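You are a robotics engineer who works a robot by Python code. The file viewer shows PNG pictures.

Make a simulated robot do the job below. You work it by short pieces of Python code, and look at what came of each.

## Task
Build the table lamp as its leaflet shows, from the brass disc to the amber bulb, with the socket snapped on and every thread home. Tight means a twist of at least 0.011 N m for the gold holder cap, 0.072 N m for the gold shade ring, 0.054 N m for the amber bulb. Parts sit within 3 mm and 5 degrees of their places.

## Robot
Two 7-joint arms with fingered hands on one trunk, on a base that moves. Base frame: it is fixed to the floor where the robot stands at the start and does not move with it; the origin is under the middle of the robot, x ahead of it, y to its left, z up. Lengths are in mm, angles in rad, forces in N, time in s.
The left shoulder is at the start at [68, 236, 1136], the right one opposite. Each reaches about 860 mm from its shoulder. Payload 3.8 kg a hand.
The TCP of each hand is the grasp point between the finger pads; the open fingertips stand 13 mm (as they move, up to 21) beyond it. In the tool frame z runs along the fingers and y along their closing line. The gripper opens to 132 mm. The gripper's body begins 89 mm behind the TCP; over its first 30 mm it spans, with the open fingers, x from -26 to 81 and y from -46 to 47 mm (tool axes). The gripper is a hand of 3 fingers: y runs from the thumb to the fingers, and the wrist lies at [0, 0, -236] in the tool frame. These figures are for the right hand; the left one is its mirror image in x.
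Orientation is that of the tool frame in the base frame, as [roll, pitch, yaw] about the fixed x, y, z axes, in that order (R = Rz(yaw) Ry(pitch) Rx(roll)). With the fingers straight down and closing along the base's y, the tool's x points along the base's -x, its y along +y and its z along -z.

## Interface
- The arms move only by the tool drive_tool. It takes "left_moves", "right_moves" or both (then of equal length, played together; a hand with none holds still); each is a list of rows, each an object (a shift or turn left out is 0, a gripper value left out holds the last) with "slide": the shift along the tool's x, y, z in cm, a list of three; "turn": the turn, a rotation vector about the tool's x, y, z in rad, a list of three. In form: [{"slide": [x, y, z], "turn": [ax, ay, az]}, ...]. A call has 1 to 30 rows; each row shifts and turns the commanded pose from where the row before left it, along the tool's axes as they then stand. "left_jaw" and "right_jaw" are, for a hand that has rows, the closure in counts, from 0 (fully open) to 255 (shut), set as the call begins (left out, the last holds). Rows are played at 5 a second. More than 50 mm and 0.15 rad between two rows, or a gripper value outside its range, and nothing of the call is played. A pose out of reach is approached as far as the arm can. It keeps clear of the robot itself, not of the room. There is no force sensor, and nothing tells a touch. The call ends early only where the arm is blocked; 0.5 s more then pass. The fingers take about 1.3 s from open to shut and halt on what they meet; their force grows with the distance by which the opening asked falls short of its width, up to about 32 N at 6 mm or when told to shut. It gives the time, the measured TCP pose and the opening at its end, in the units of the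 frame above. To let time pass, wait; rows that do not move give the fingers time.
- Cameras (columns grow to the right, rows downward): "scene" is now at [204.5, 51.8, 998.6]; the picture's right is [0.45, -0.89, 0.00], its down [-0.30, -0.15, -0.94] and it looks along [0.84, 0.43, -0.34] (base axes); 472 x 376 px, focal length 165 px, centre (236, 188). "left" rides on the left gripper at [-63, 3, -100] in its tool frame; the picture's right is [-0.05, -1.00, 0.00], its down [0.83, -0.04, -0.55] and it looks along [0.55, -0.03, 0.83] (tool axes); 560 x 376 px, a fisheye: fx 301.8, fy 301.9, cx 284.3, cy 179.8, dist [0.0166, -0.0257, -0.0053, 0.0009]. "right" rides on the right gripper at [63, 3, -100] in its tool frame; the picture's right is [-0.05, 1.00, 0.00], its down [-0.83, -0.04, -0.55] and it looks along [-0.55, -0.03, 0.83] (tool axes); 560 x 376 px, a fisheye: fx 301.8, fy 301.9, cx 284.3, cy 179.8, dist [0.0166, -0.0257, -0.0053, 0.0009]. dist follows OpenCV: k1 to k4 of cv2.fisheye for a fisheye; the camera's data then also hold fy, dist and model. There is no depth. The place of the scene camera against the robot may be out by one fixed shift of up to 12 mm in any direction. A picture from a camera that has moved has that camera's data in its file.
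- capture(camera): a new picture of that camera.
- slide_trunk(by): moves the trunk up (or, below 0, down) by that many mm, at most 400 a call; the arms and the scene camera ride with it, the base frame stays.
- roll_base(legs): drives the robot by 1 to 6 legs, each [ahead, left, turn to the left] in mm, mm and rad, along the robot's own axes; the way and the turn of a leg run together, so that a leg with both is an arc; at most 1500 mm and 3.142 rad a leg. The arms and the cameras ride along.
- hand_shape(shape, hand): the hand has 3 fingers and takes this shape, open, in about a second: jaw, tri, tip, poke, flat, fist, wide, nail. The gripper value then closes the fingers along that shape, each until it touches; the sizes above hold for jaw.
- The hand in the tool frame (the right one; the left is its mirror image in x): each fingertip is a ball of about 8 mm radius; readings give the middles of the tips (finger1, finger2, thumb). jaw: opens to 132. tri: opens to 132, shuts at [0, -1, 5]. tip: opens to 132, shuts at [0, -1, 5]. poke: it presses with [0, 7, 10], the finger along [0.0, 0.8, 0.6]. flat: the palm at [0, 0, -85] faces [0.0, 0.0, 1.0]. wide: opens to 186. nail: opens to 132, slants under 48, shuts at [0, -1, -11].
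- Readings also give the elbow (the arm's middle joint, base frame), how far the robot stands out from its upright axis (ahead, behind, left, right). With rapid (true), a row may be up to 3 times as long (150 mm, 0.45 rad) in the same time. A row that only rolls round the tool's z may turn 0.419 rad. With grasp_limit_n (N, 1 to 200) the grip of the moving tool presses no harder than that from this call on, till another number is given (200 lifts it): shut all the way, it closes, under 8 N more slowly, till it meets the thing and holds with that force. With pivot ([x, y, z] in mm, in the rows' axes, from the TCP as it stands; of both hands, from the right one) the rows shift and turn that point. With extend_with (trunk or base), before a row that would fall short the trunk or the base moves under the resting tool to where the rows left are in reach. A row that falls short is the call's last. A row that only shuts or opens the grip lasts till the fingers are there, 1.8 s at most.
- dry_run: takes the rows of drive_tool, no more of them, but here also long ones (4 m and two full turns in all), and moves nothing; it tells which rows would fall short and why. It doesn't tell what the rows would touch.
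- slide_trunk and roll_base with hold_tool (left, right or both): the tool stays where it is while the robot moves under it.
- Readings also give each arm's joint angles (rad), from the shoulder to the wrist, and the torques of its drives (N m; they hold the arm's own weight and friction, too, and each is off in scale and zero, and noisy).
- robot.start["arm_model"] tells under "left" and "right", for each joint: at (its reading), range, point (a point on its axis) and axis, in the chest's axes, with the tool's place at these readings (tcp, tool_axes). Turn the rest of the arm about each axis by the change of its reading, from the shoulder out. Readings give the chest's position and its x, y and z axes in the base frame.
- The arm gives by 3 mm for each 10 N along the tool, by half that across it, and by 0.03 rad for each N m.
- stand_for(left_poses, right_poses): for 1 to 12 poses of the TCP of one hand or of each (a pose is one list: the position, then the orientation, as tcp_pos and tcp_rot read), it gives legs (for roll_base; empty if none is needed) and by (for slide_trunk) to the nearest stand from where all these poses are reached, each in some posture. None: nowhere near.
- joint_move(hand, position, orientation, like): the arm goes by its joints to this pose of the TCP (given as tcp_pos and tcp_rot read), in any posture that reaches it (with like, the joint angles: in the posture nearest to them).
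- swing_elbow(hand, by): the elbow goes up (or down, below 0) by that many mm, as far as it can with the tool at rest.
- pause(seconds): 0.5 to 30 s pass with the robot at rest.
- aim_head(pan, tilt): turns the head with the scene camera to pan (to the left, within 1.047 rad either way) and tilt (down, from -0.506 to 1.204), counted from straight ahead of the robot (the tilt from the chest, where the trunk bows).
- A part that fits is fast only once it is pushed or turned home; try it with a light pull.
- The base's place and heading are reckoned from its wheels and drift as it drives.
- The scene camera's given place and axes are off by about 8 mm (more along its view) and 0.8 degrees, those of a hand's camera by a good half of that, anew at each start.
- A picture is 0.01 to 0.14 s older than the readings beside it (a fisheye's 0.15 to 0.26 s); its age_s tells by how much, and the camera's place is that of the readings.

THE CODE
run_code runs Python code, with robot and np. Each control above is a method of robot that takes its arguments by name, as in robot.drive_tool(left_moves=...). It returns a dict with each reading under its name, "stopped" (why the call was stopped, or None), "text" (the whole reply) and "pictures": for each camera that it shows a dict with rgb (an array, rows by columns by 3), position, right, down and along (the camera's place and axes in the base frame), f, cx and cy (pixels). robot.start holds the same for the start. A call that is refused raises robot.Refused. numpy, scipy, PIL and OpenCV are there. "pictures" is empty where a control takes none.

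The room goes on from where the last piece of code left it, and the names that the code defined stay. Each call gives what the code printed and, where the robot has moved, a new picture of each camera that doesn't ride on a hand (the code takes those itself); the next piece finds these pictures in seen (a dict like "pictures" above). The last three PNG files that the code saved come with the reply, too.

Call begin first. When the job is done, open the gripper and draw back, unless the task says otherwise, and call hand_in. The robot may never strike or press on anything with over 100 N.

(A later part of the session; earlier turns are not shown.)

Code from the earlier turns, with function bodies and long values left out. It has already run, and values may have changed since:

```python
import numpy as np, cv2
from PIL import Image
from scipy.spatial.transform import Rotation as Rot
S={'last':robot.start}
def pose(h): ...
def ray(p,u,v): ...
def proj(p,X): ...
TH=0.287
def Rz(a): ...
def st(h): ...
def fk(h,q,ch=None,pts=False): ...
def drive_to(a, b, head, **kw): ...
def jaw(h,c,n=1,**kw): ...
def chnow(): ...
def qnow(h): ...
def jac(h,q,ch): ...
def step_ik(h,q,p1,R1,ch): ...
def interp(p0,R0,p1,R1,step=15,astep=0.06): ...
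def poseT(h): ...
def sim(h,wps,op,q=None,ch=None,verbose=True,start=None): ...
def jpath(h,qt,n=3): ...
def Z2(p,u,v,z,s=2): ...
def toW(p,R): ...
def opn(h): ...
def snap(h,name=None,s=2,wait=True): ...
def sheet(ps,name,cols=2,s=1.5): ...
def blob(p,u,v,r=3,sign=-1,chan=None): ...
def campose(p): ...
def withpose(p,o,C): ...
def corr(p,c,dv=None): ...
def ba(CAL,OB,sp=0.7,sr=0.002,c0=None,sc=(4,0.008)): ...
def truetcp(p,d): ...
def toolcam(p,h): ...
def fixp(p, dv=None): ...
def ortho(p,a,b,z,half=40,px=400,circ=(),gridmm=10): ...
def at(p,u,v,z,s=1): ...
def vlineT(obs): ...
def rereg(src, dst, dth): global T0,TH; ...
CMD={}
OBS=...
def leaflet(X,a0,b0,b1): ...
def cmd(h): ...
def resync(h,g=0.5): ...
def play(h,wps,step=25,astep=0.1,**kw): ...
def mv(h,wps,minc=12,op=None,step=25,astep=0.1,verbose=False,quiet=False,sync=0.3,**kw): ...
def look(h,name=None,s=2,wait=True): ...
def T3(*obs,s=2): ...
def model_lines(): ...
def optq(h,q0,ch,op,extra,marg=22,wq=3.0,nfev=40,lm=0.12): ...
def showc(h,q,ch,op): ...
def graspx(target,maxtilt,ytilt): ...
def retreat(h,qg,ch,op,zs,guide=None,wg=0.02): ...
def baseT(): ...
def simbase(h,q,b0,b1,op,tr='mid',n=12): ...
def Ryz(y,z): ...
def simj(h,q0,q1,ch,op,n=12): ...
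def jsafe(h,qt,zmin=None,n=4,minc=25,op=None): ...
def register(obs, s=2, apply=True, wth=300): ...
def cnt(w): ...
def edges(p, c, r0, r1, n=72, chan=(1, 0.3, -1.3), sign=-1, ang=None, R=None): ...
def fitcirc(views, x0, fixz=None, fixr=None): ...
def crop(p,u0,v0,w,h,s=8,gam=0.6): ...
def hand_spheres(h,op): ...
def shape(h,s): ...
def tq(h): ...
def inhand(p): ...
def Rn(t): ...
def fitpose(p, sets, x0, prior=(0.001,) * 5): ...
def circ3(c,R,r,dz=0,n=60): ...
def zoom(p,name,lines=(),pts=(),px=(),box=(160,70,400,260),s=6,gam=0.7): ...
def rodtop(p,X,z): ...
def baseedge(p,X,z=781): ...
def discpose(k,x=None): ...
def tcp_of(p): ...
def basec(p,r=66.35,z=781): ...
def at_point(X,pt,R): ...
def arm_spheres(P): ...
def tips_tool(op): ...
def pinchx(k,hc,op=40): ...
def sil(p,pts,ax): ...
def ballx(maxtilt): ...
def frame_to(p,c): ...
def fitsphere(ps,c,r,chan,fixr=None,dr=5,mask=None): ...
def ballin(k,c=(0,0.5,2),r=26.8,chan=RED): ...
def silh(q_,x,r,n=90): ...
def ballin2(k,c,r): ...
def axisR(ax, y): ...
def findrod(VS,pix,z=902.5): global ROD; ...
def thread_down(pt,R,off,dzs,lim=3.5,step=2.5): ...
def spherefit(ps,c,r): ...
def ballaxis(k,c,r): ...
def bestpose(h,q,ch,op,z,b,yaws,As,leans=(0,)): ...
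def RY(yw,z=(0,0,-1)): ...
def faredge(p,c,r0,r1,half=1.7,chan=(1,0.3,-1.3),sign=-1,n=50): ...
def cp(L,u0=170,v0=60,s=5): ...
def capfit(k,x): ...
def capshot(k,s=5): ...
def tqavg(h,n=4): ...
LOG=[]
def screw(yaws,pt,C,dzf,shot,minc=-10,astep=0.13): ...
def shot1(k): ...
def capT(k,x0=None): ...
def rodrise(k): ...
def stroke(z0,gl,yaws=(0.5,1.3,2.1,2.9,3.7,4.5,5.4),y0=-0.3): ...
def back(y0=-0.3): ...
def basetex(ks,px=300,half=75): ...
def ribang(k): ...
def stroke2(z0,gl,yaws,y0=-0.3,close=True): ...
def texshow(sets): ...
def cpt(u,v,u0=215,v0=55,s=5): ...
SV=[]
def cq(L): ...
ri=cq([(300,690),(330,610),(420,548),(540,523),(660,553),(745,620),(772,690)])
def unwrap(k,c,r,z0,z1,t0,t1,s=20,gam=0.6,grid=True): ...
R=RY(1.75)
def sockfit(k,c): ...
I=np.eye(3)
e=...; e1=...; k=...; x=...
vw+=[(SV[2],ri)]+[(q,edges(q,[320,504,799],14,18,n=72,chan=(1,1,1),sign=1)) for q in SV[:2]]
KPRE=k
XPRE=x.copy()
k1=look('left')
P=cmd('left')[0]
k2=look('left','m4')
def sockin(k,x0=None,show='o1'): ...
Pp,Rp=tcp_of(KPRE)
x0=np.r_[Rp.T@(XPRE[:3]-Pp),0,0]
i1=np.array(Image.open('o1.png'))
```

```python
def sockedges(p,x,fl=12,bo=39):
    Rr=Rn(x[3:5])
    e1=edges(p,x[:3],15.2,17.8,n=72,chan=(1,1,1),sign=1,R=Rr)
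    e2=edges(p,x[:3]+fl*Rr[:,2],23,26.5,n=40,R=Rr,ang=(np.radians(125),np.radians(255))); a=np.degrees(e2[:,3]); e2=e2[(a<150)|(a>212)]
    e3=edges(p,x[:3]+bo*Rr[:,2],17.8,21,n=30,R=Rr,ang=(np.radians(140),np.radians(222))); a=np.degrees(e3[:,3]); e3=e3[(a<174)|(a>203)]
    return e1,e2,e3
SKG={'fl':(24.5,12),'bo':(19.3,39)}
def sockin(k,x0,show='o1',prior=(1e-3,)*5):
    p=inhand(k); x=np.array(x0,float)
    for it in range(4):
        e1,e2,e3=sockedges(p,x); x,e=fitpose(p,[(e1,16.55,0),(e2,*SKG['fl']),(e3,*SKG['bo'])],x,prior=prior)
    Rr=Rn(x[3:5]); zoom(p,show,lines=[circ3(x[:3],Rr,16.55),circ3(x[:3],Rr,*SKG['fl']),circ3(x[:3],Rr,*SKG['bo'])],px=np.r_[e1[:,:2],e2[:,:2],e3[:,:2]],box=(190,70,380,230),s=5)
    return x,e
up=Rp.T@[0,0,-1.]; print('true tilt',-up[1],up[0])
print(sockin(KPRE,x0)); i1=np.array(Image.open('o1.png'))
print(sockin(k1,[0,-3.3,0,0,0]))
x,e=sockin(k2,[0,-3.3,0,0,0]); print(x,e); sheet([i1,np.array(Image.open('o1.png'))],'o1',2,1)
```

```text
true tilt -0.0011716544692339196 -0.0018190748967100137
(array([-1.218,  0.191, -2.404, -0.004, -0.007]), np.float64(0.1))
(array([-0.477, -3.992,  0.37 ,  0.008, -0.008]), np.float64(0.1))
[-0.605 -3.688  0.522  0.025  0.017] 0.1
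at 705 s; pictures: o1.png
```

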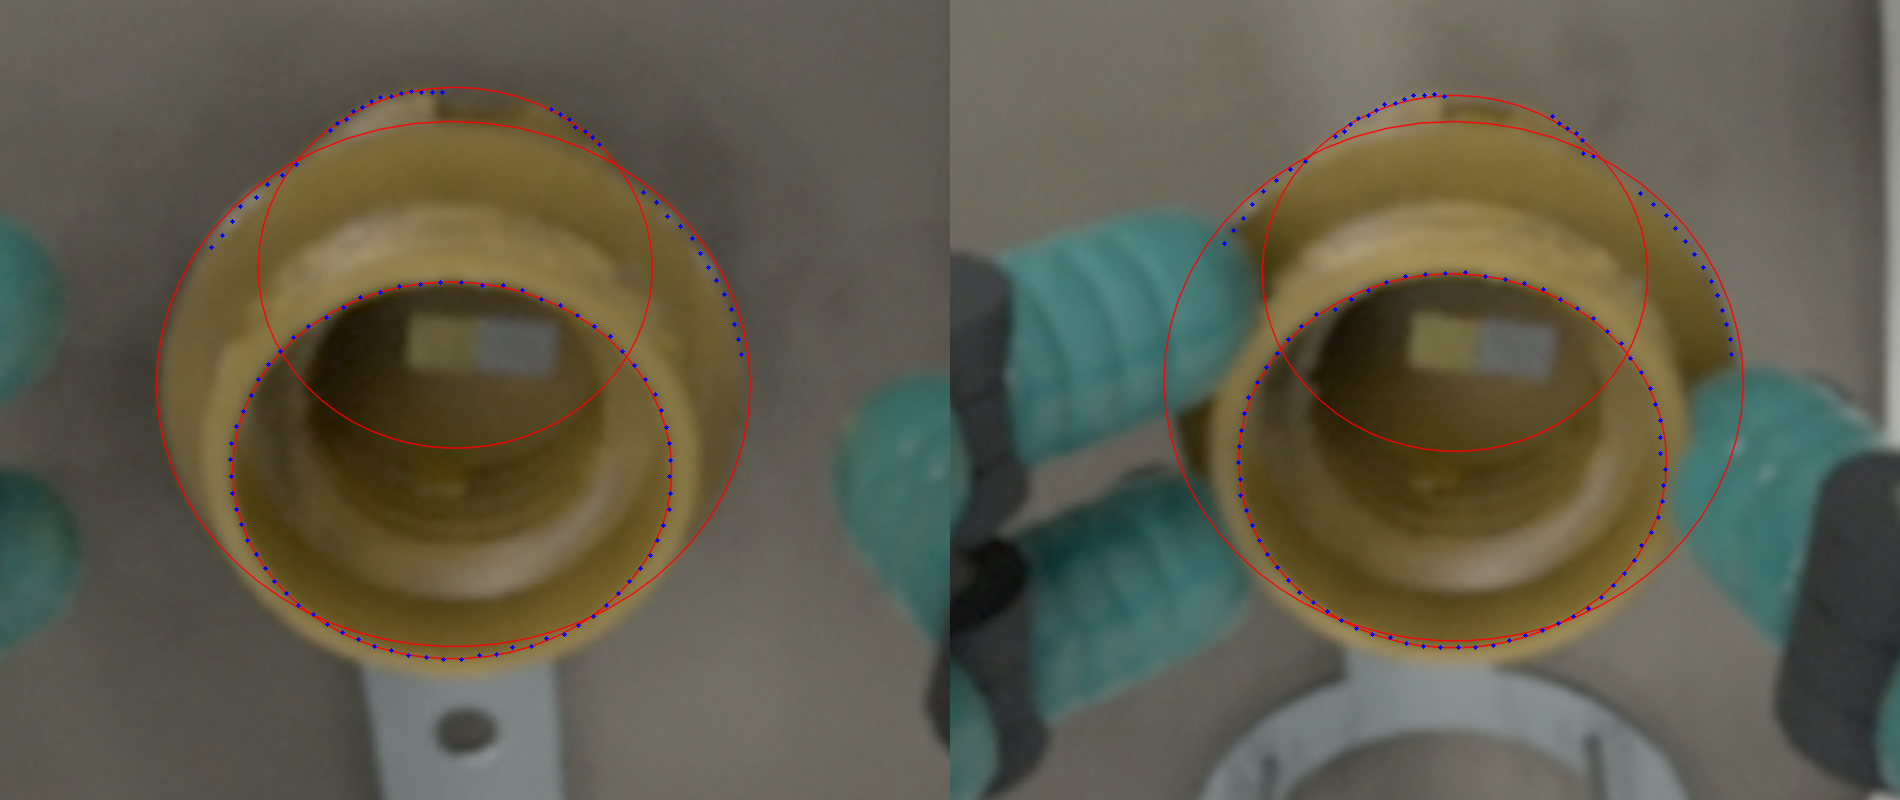

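```python
SX=x.copy()
mv('left',[(np.array([320,504,960.]),R),(np.array([320,504,1100.]),R)],verbose=True)
drive_to(-450,385,-1.6); CMD.clear(); st('left')
mv('left',[(np.array([275,170,1040.]),R)])
k=look('left','m5'); print(sockin(k,SX))
```

```text
-> [320. 504. 960.] err 0.0 q [ 0.82  2.1  -1.47  1.34 -0.88  1.1   0.72] lim 0.47 elb [ 131.  703. 1315.] {'box-cage': 46, 'cam-tab': 51, 'tip-cage': 62, 'fin-cage': 63}
 -> [ 320.  504. 1100.] err 0.0 q [ 0.88  2.2  -1.19  1.21 -0.97  1.5   0.73] lim 0.36 elb [ 117.  724. 1342.] {'fin-yard': 70, 'tip-cage': 83, 'fin-cage': 90, 'fin-tab': 100}
left at [ 318.9  498.8 1099.3] err [-1.1 -5.2 -0.7] [ 2. -1. -2.] w 30.2 q [ 1.    2.18 -1.24  1.21 -1.03  1.53  0.75] dq 0.12 {'tip-yard': 119, 'fin-yard': 119} 
base tab [-446.443  391.427] head -1.582 chest [-447.377  412.168 1184.3  ] bow 0.109 out [280.0, 280.0, 802.0, 662.0] trunk [-484.0, -2.0] stop None
left tcp [ 727.4   65.3 1100.4] tab [ 281.663  182.631 1100.4  ] rpy [ 3.141  0.001 -1.395] w 30.5 q [ 0.995  2.18  -1.237  1.21  -1.031  1.527  0.749] elb [  78.  404. 1336.] stop None t 710.9
left at [ 274.7  173.7 1043.9] err [-0.3  3.7  3.9] [-15.   2.   3.] w 30.5 q [ 0.96  2.16 -1.35  1.31 -0.98  1.35  0.77] dq 0.02 {'fin-yard': 94, 'tip-yard': 101} 
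(array([-0.635, -4.562,  0.558,  0.014,  0.023]), np.float64(0.1))
at 713 s; pictures: scene, m5.png, o1.png
```

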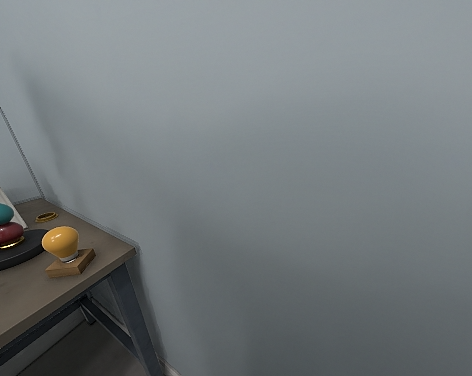

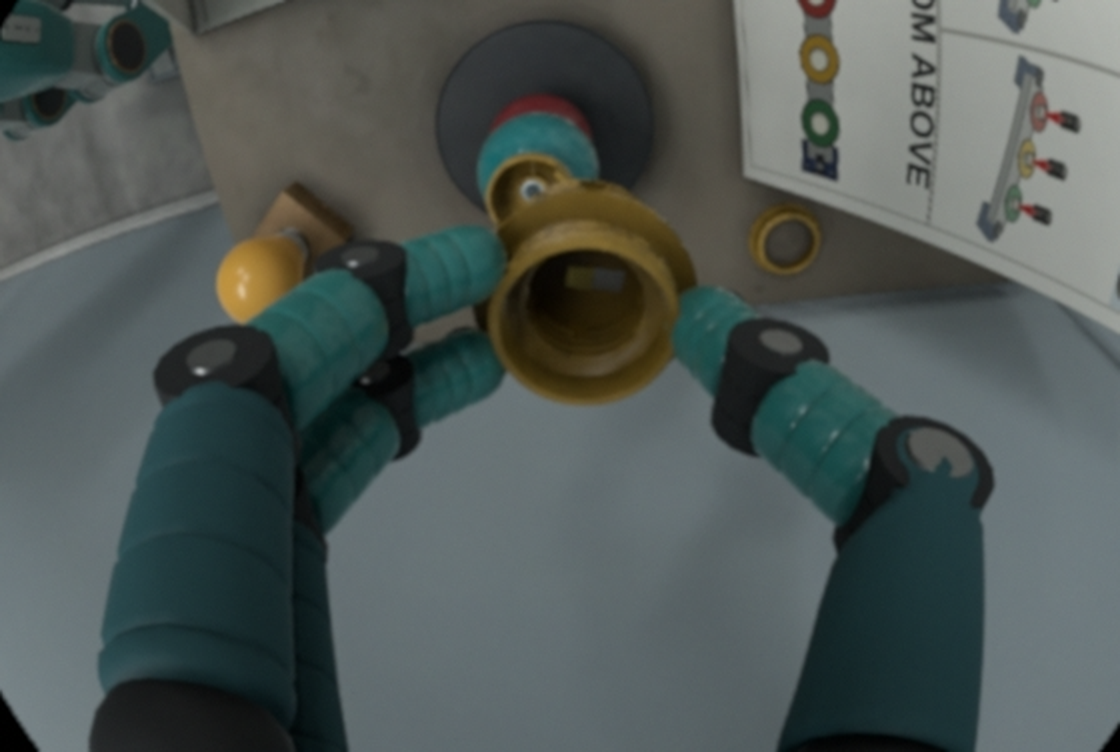

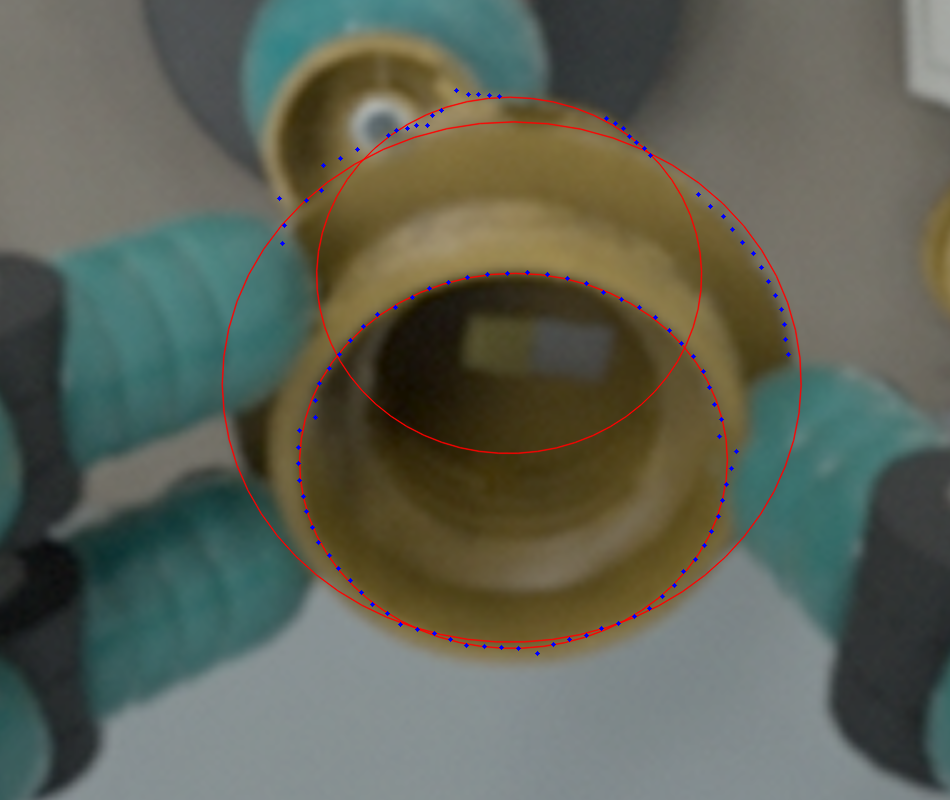

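```python
X=at(k,532,190,903.5,2); print(X)
CV=[]
for yw in [0.9,3.7,2.4]:
    Rv=RY(yw); P=np.array([X[0],X[1],1000.])+Rv@[38,0,0]
    mv('left',[(P,Rv)],astep=0.14,sync=0.5); CV.append(look('left'))
res=[]
for k in CV:
    x,e=capT(k,np.array([X[0],X[1],913,0,0.])); res.append(x); print(x,e,ribang.__name__,basec(k))
ims=[]
for k,x in zip(CV,res):
    uv=proj(k,x[:3])[0].astype(int); k['c0']=(uv[0]-45,uv[1]-45); ims.append(crop(k,uv[0]-45,uv[1]-45,90,100,7,0.7))
sheet(ims,'o2',3,1)
```

```text
[258.798 157.641 903.5  ]
left at [ 282.6  130.  1002.4] err [0.2 2.1 2.4] [-9.  0.  1.] w 30.5 q [ 0.87  2.   -1.27  1.19 -1.01  1.31  1.64] dq 0.04 {'tip-capl': 64, 'fin-capl': 74} 
left at [226.4 179.1 999.7] err [-0.2  1.4 -0.3] [-5.  2.  0.] w 30.5 q [ 1.05  2.22 -1.48  1.59 -1.04  1.19 -1.02] dq 0.03 {'tip-capl': 64, 'fin-yard': 64} 
left at [232.1 131.3 999.6] err [ 1.4 -0.7 -0.4] [-1. -1.  2.] w 30.5 q [ 0.97  2.09 -1.34  1.46 -1.06  1.25  0.32] dq 0.01 {'tip-capl': 64, 'fin-capl': 73} 
[259.649 157.519 913.245   0.024   0.038] 0.05 ribang (array([259.061, 158.011, 781.   ,  66.35 ]), np.float64(0.17))
[259.268 157.276 912.503   0.003  -0.021] 0.09 ribang (array([259.785, 157.051, 781.   ,  66.35 ]), np.float64(0.13))
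[259.691 157.963 912.631   0.079  -0.001] 0.05 ribang (array([260.077, 158.872, 781.   ,  66.35 ]), np.float64(0.17))
Traceback (most recent call last):
  File "code168", line 11, in <module>
    uv=proj(k,x[:3])[0].astype(int); k['c0']=(uv[0]-45,uv[1]-45); ims.append(crop(k,uv[0]-45,uv[1]-45,90,100,7,0.7))
                                                                             ~~~~^^^^^^^^^^^^^^^^^^^^^^^^^^^^^^^^^^
  File "code64", line 6, in crop
    im=np.ascontiguousarray(p['rgb'][v0:v0+h,u0:u0+w]); im=cv2.resize(im,None,fx=s,fy=s,interpolation=cv2.INTER_CUBIC); return np.clip(255*(im/255.)**gam,0,255).astype(np.uint8)
                                                           ~~~~~~~~~~^^^^^^^^^^^^^^^^^^^^^^^^^^^^^^^^^^^^^^^^^^^^^^^^^
cv2.error: OpenCV(4.12.0) /io/opencv/modules/imgproc/src/resize.cpp:4208: error: (-215:Assertion failed) !ssize.empty() in function 'resize'
at 724 s; pictures: scene
```

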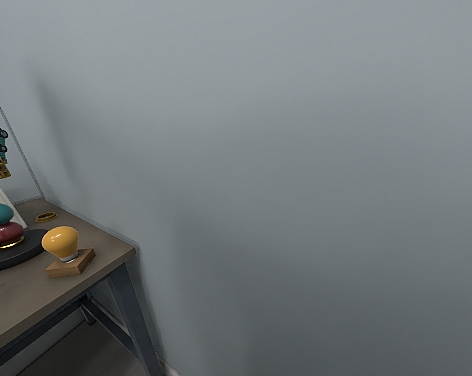

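```python
CAPC=np.array([259.55,157.65,912.9])
sheet([ortho(k,CAPC[0],CAPC[1],923.6,half=26,px=650,gridmm=5) for k in CV],'o2',3,1)
print(sockin(CV[-1],[-0.6,-4.4,0.5,0.02,0.02]))
```

```text
(array([-0.641, -4.473,  0.674,  0.014,  0.023]), np.float64(0.1))
at 724 s; pictures: o2.png, o1.png
```

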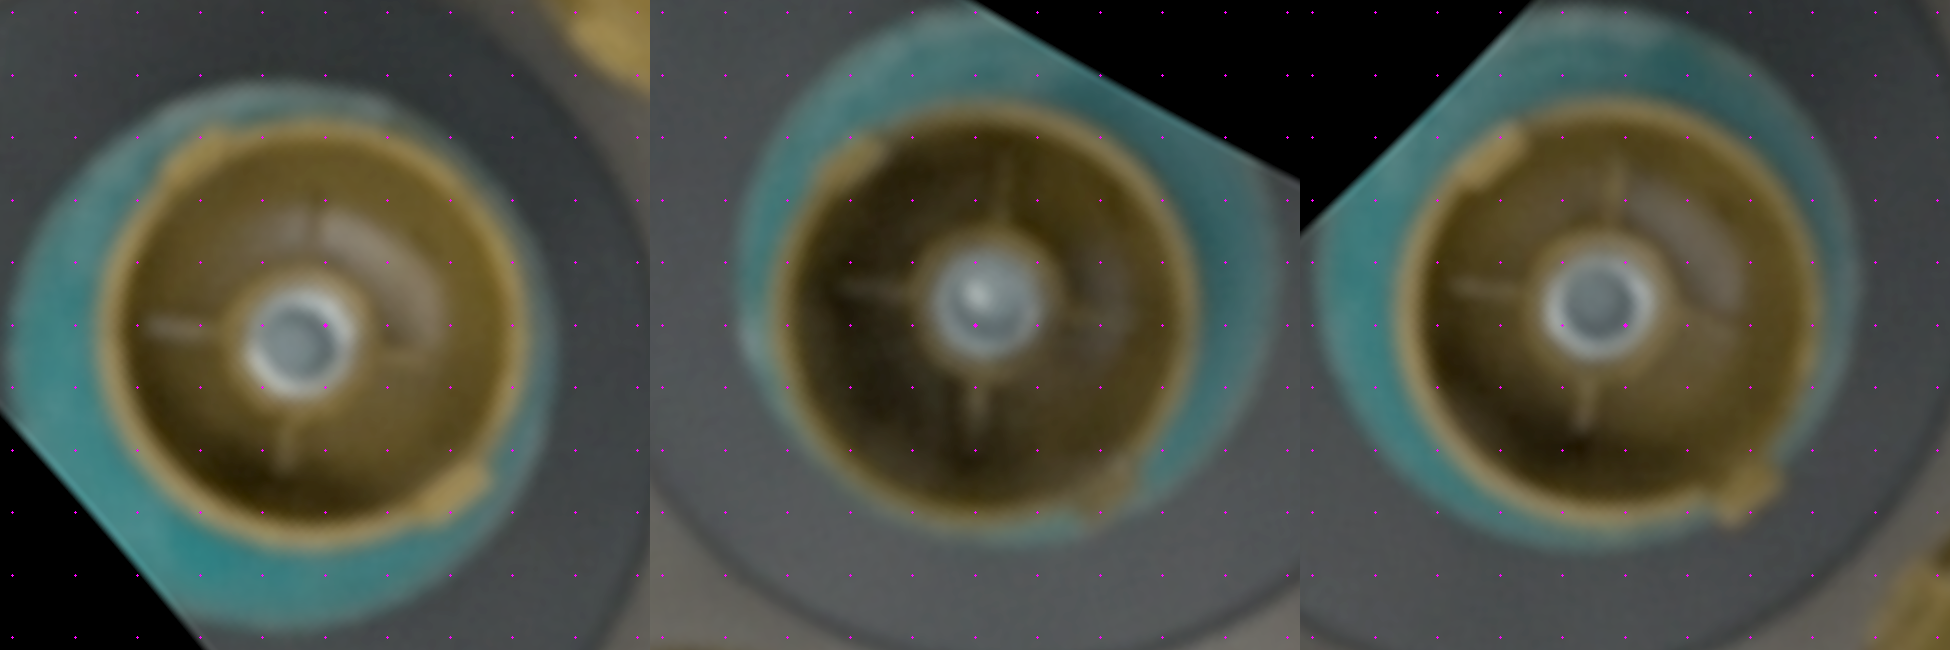

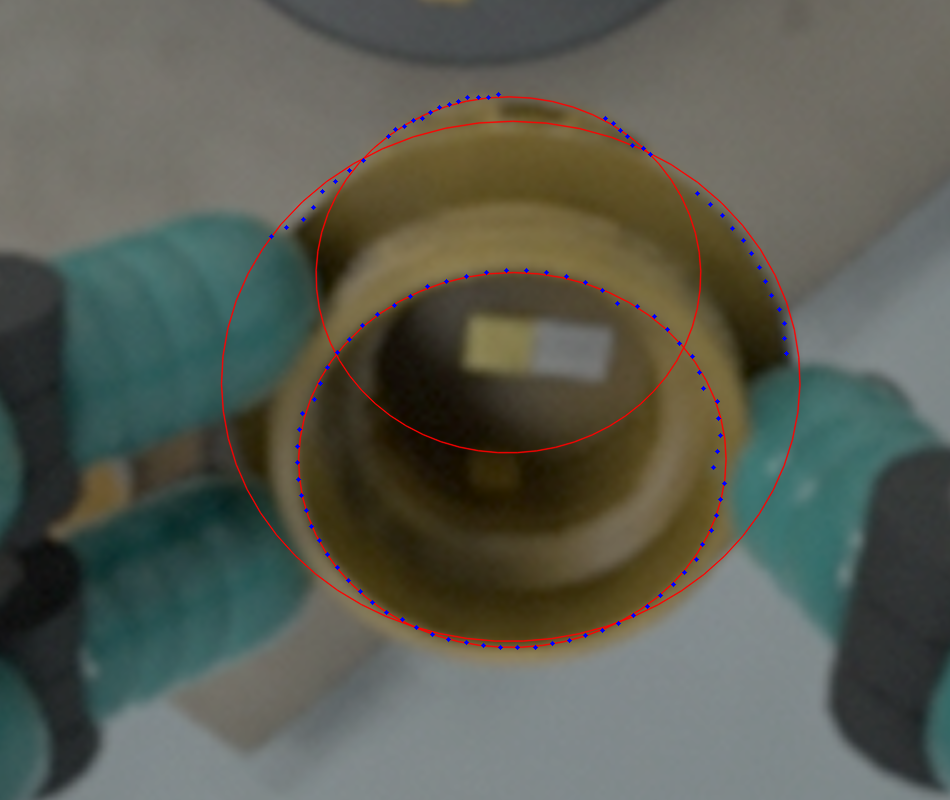

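```python
k=CV[-1]; p=inhand(k); SX=np.array([-0.64,-4.5,0.6,0.014,0.023]); Rr=Rn(SX[3:5])
def onplane(p,u,v,c,Rr,dz):
    o=Rr.T@(np.array(p['position'])-c); d=Rr.T@ray(p,u,v); return o+d*((dz-o[2])/d[2])
def zp(u,v): return 190+(u+.5)/5-.5,70+(v+.5)/5-.5
g=onplane(p,*zp(532,112),SX[:3],Rr,36); print(g,np.degrees(np.arctan2(g[1],g[0]))%360)
s1=onplane(p,*zp(466,343),SX[:3],Rr,27); s2=onplane(p,*zp(610,354),SX[:3],Rr,27); print(s1,s2,np.degrees(np.arctan2(*(s2-s1)[1::-1]))%360-90)
SAX=Rn(SX[3:5]+[0.003,0.005])[:,2]; SB=SX[:3]+41.5*SAX; print(SB,SAX)
def RS(yw): return axisR(SAX,[-np.sin(yw),-np.cos(yw),0])
YW=np.radians(-37-183.5+360); print(YW)
Rs=RS(YW)
OBS['cyl']['capl']=(259.5,157.7,19,890,925)
mv('left',[(at_point(CAPC+[0,0,45],SB,Rs),Rs)],sync=0.5)
ks=[]
def sockshot(k,s=6):
    cl=[circ3(CAPC,I,18.3)]+[[CAPC+[18.3*np.cos(t),18.3*np.sin(t),z] for t,z in [(t0-.165,0),(t0-.165,10.7),(t0+.165,10.7),(t0+.165,0)]] for t0 in [np.radians(37)]]
    zoom(k,'o2',lines=cl,box=(240,45,345,135),s=s); return np.array(Image.open('o2.png'))
for dz in [30,20,14]:
    mv('left',[(at_point(CAPC+[0,0,dz],SB,Rs),Rs)],step=6,sync=0.4,minc=0)
    k=look('left'); P,Rm=poseT('left'); print(P+Rm@SB-CAPC,tq('left')); ks.append(sockshot(k))
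sheet(ks,'o2',3,1)
```

```text
[-18.698  -1.131  36.   ] 183.46066582350142
[ 1.389  3.96  27.   ] [ 1.747 -9.553 27.   ] 181.51751910562763
[ 0.522 -5.205 42.078] [ 0.028 -0.017  0.999]
2.4347343065320897
left at [ 257.7  161.1 1000.5] err [1.5 0.5 0.4] [-1. -1. -0.] w 30.5 q [ 0.95  2.12 -1.38  1.4  -1.03  1.26  0.19] dq 0.01 {'tip-capl': 62, 'fin-capl': 71} 
left at [256.6 159.  984.4] err [ 0.5 -1.6 -0.7] [-1. -1. -0.] w 30.5 q [ 0.93  2.1  -1.4   1.41 -1.03  1.22  0.19] dq 0.01 {'tip-capl': 46, 'fin-capl': 55} 
[ 0.623 -1.598 29.448] [ 3.44 11.47  5.22 -2.99 -0.03  0.02 -0.08]
left at [255.3 160.8 975.4] err [-0.8  0.1  0.3] [-1. -1. -0.] w 30.5 q [ 0.92  2.09 -1.41  1.42 -1.03  1.19  0.19] dq 0.0 {'tip-capl': 37, 'fin-capl': 46} 
[-0.657  0.456 20.548] [ 3.18 11.4   4.99 -2.81 -0.07 -0.04 -0.08]
left at [256.9 161.5 968.6] err [ 0.8  0.8 -0.5] [0. 0. 4.] w 29.7 q [ 0.92  2.08 -1.42  1.42 -1.02  1.17  0.19] dq 0.0 {'tip-capl': 31, 'fin-capl': 40} 
[ 0.76   0.753 13.439] [ 3.62 11.45  4.99 -3.13 -0.06  0.    0.02]
at 729 s; pictures: scene, o2.png
```

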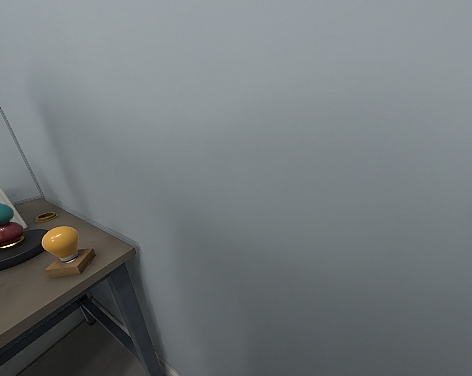

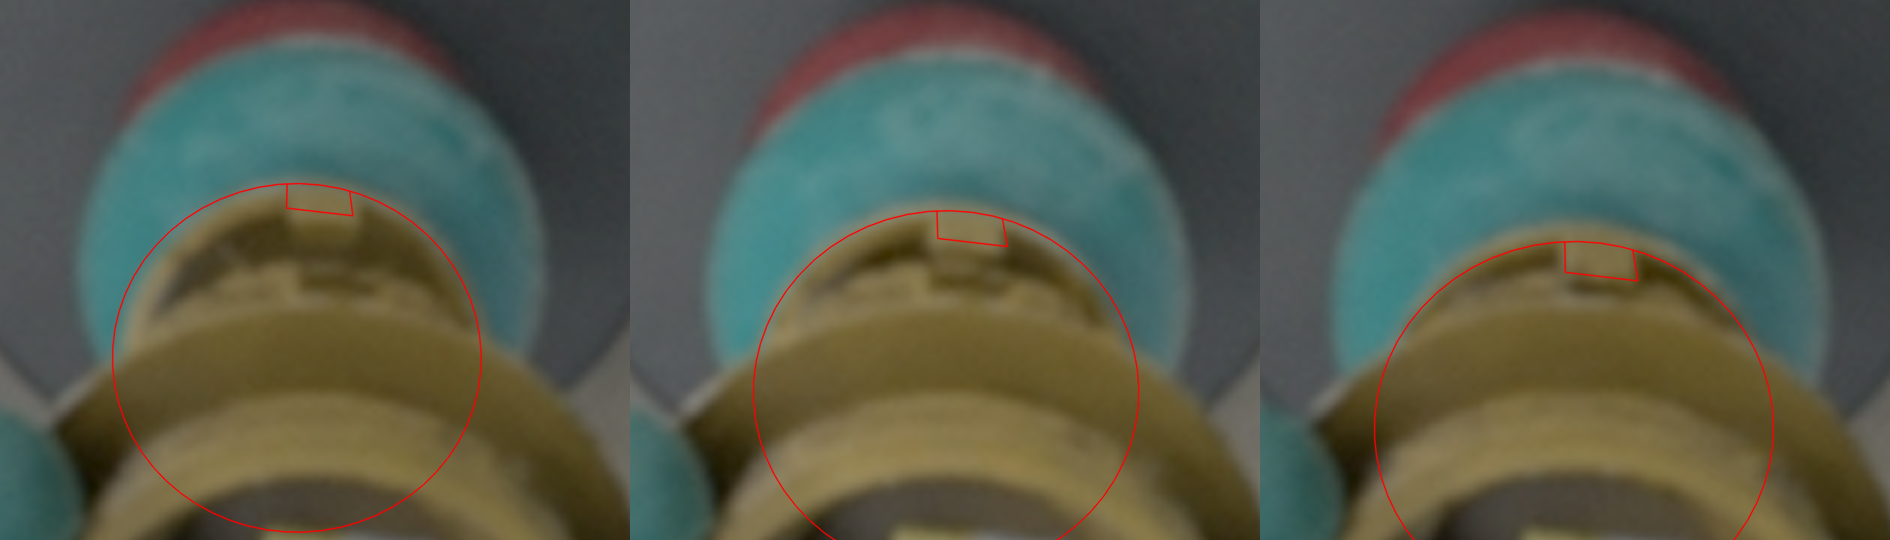

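```python
Image.fromarray(crop(k,250,65,90,55,18,0.75)).save('o1.png')
p=inhand(k); P,Rm=tcp_of(k)
print(sockin(k,SX,'o2',prior=(1e-3,1e-3,1e-3,10,10)))
```

```text
(array([-0.635, -4.434,  1.189,  0.016,  0.057]), np.float64(0.11))
at 729 s; pictures: o1.png, o2.png
```

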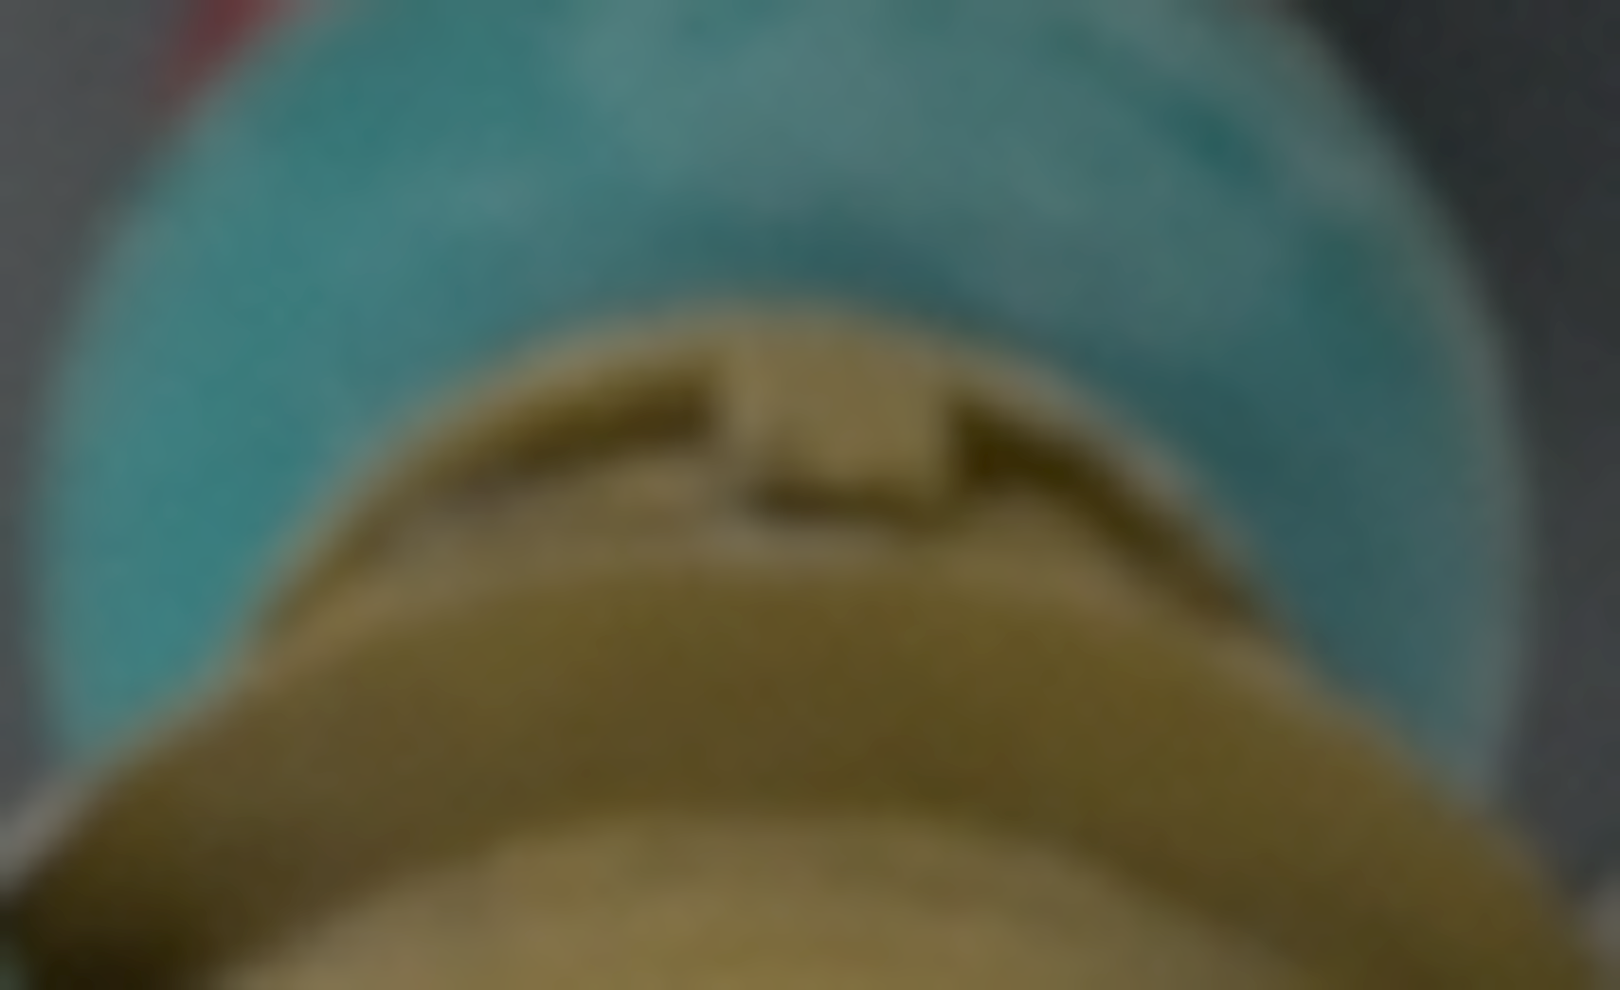

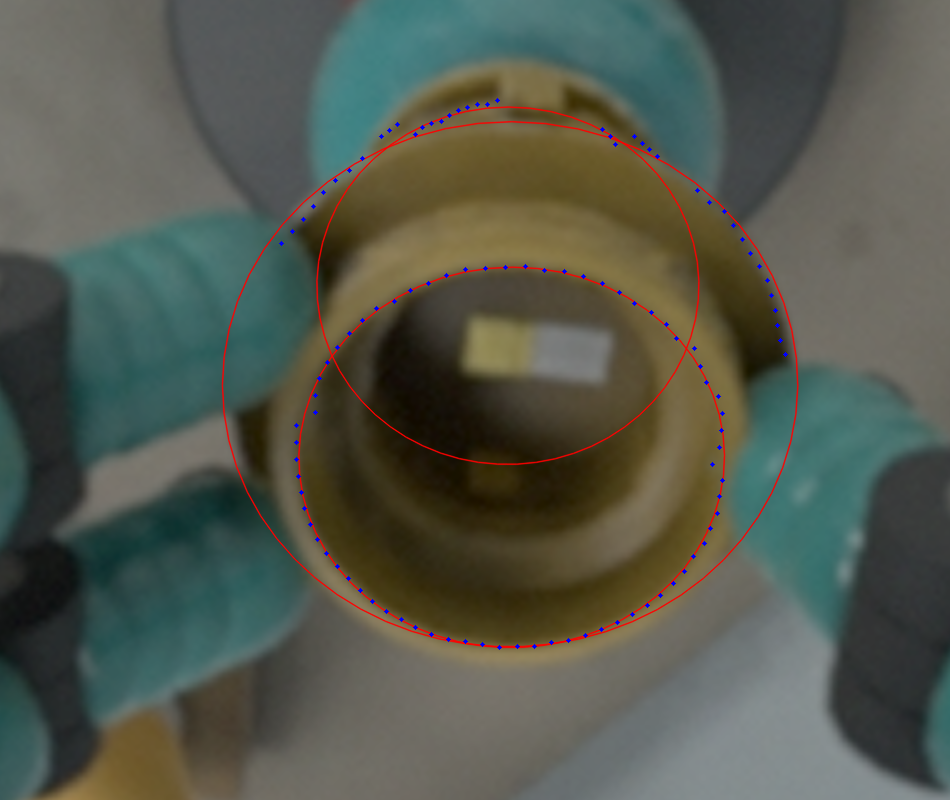

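```python
def sdown(dzs,off=(0,0),lim=4.5):
    ks=[]
    for dz in dzs:
        mv('left',[(at_point(CAPC+[off[0],off[1],dz],SB,Rs),Rs)],step=3,sync=0,minc=-10,quiet=True)
        k=look('left'); P,Rm=poseT('left'); pos=P+Rm@SB-CAPC
        print(dz,pos.round(1),(1000*Rot.from_matrix(Rm@Rs.T).as_rotvec()).round(),tq('left'),S['last']['left_grip_width'],sockin(k,SX,'o2')[0]); ks.append(crop(k,235,50,120,155,4,0.7)); LOG.append((dz,k))
        if pos[2]-dz>lim: print('RESIST'); break
    sheet(ks[-4:],'o1',4,1)
sdown([11,8,5,2])
```

```text
11 [-0.7 -0.  12.5] [ 2. -1.  4.] [ 3.57 11.05  4.57 -2.9  -0.14  0.02 -0.04] 29.7 [-0.737 -4.322  0.716  0.04   0.032]
8 [ 0.1  1.8 11.9] [ 0. -2.  4.] [ 2.27  9.52  2.71 -1.95 -0.08 -0.21 -0.09] 29.8 [-0.664 -4.243  0.393  0.048  0.027]
5 [ 0.1  1.9 11.8] [-1. -3.  5.] [ 1.76  7.26  2.17 -1.2  -0.02 -0.3   0.01] 30.2 [-0.69  -4.089  0.159  0.045  0.027]
RESIST
at 732 s; pictures: scene, o2.png, o1.png
```

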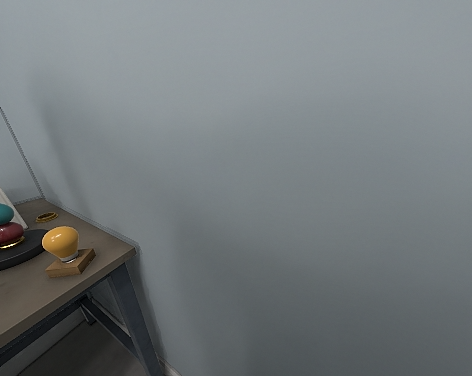

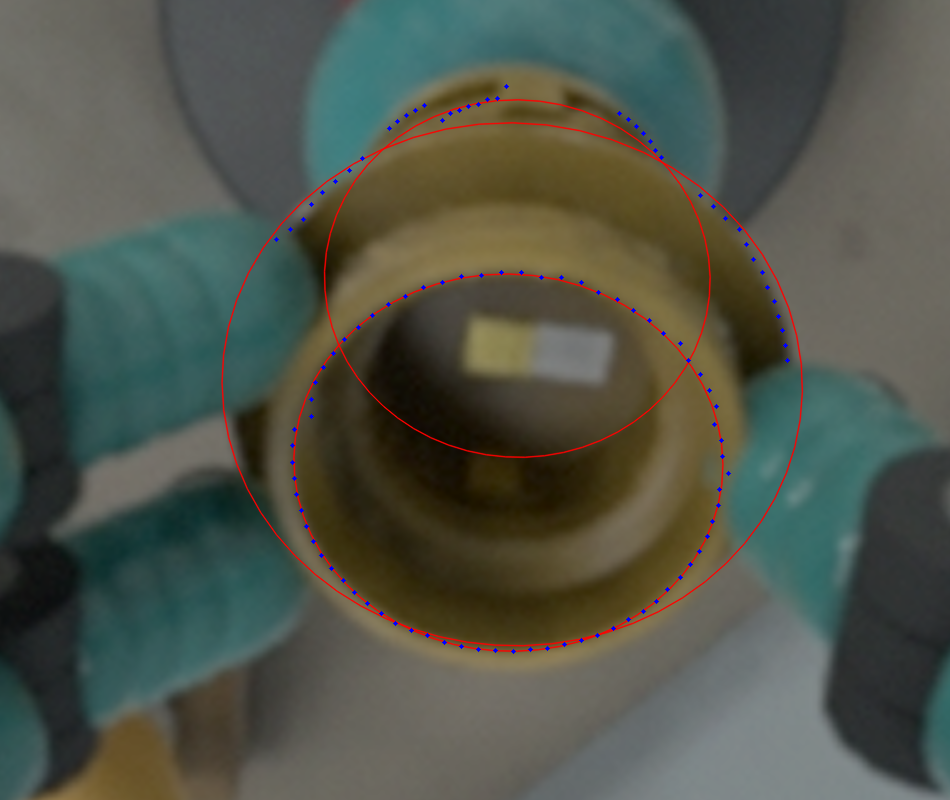

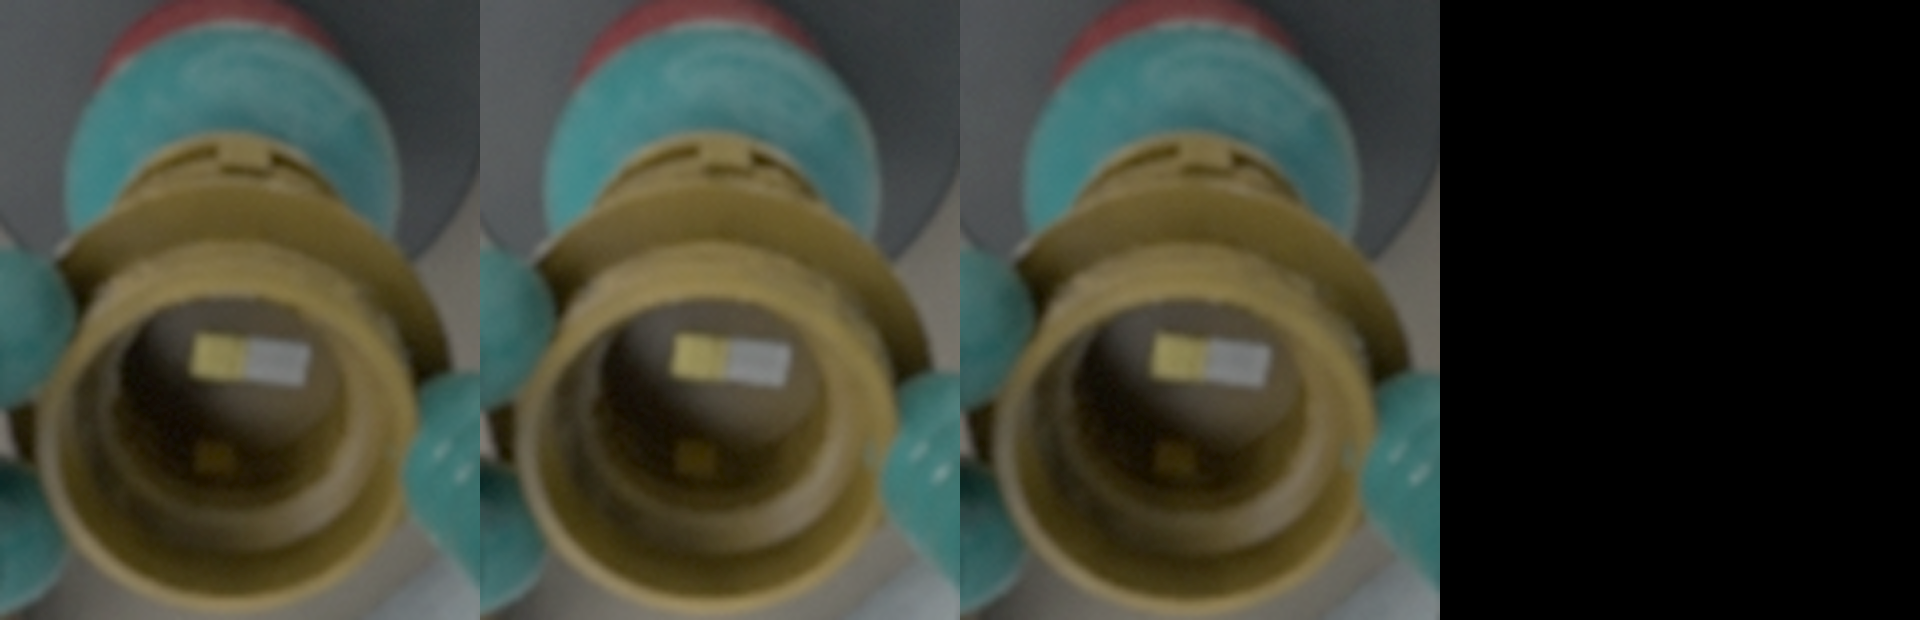

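```python
def Jac(h):
    q=qnow(h); ch=chnow(); p0,R0=fk(h,q,ch); J=np.zeros((6,7))
    for i in range(7):
        dq=np.zeros(7); dq[i]=1e-4; p,R=fk(h,q+dq,ch); J[:3,i]=(p-p0)/1e-4/1000; J[3:,i]=Rot.from_matrix(R@R0.T).as_rotvec()/1e-4
    return J
def force(t,t0,h='left'):
    J=Jac(h); w=1/np.array([.5,.6,.5,.4,.08,.08,.05]); A=np.r_[J.T*w[:,None],np.c_[np.zeros((3,3)),np.eye(3)*np.array([8,8,1])]]
    return np.linalg.lstsq(A,np.r_[(t-t0)*w,0,0,0],rcond=None)[0]
T0=np.array([3.42,11.44,5.07,-2.98,-0.05,0,-0.05])
t,s=tqavg('left',4); print(t,force(t,T0)); print(Jac('left').round(2))
```

```text
Traceback (most recent call last):
  File "code173", line 7, in force
    J=Jac(h); w=1/np.array([.5,.6,.5,.4,.08,.08,.05]); A=np.r_[J.T*w[:,None],np.c_[np.zeros((3,3)),np.eye(3)*np.array([8,8,1])]]
  File "code173", line 2, in Jac
    q=qnow(h); ch=chnow(); p0,R0=fk(h,q,ch); J=np.zeros((6,7))
                  ~~~~~^^
  File "code31", line 72, in chnow
    cp,cR=chest(); return TB(cp),Rz(-TH)@cR
                          ~~^^^^
  File "code5", line 7, in TB
    def TB(X): return Rz(TH).T@(np.array(X,float)-T0)
                                ~~~~~~~~~~~~~~~~~^~~
ValueError: operands could not be broadcast together with shapes (3,) (7,)
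at 734 s; pictures: scene
```

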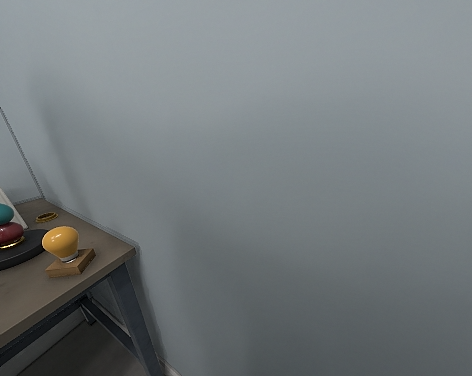

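```python
TQ0=T0.copy()
T0=pose('left')[0]-Rz(TH)@tcp_of(LOG[-1][1])[0]; print(T0); print(baseT(),poseT('left')[0],cmd('left')[0])
t,s_=tqavg('left',3); print(t,force(t,TQ0)); print(Jac('left').round(2))
```

```text
[ 524.474 -200.654    0.502]
[-447.14   390.04    -1.582] [255.446 161.413 966.298] [256.134 160.637 960.058]
[ 1.66   7.1    2.007 -1.503 -0.067 -0.28  -0.013] [  0.931  -0.582 -11.99   -0.004   0.009   0.039]
[[-0.08  0.3  -0.07 -0.37 -0.19 -0.12 -0.  ]
 [-0.36  0.26 -0.4  -0.02 -0.11  0.21 -0.  ]
 [ 0.19  0.37  0.24 -0.16 -0.01  0.   -0.  ]
 [-0.95 -0.25 -0.9   0.3  -0.46  0.87 -0.01]
 [ 0.05 -0.69 -0.1   0.58  0.78  0.49 -0.03]
 [-0.29  0.68 -0.43 -0.76  0.42  0.03  1.  ]]
at 735 s; pictures: scene
```

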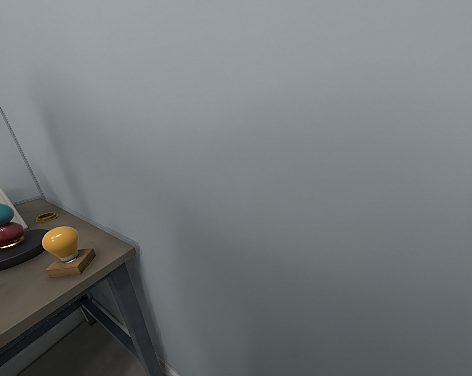

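```python
bx,by,bh=S['last']['robot x, y, heading']; T0=np.array([bx,by,0.])-Rz(TH)@np.array([-446.443,391.427,0]); print(T0,baseT(),poseT('left')[0])
jaw('left',255,n=2,grasp_limit_n=22); print(S['last']['left_grip_width'])
def sdown(dzs,off=(0,0),lim=32):
    ks=[]
    for dz in dzs:
        mv('left',[(at_point(CAPC+[off[0],off[1],dz],SB,Rs),Rs)],step=3,sync=0,minc=-25,quiet=True)
        k=look('left'); P,Rm=poseT('left'); pos=P+Rm@SB-CAPC; F=force(tq('left'),TQ0)
        print(dz,pos.round(1),(1000*Rot.from_matrix(Rm@Rs.T).as_rotvec()).round(),'F',F[:3].round(1),S['last']['left_grip_width'],sockin(k,SX,'o2')[0]); ks.append(crop(k,235,50,120,155,4,0.7)); LOG.append((dz,k))
        if -F[2]>lim: print('RESIST'); break
    sheet(ks[-4:],'o1',4,1)
def cmd(h):
    p,R=poseT(h)
    if h not in CMD or np.linalg.norm(CMD[h][0]-p)>30: CMD[h]=(p,R)
    return CMD[h]
sdown([2,-1],lim=24)
```

```text
[ 524.288 -202.194    0.   ] [-446.443  391.427   -1.582] [256.143 162.799 966.8  ]
30.4
2 [ 0.1  2.1 11.5] [-4. -9.  4.] F [ -0.5  -1.1 -15.9] 30.5 [-0.625 -3.667  0.107  0.059  0.033]
-1 [-0.7  0.4 11.1] [ -6. -10.   6.] F [ -0.2  -1.1 -23.1] 31.1 [-0.614 -2.255 -0.338  0.089  0.029]
at 738 s; pictures: scene, o2.png, o1.png
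```

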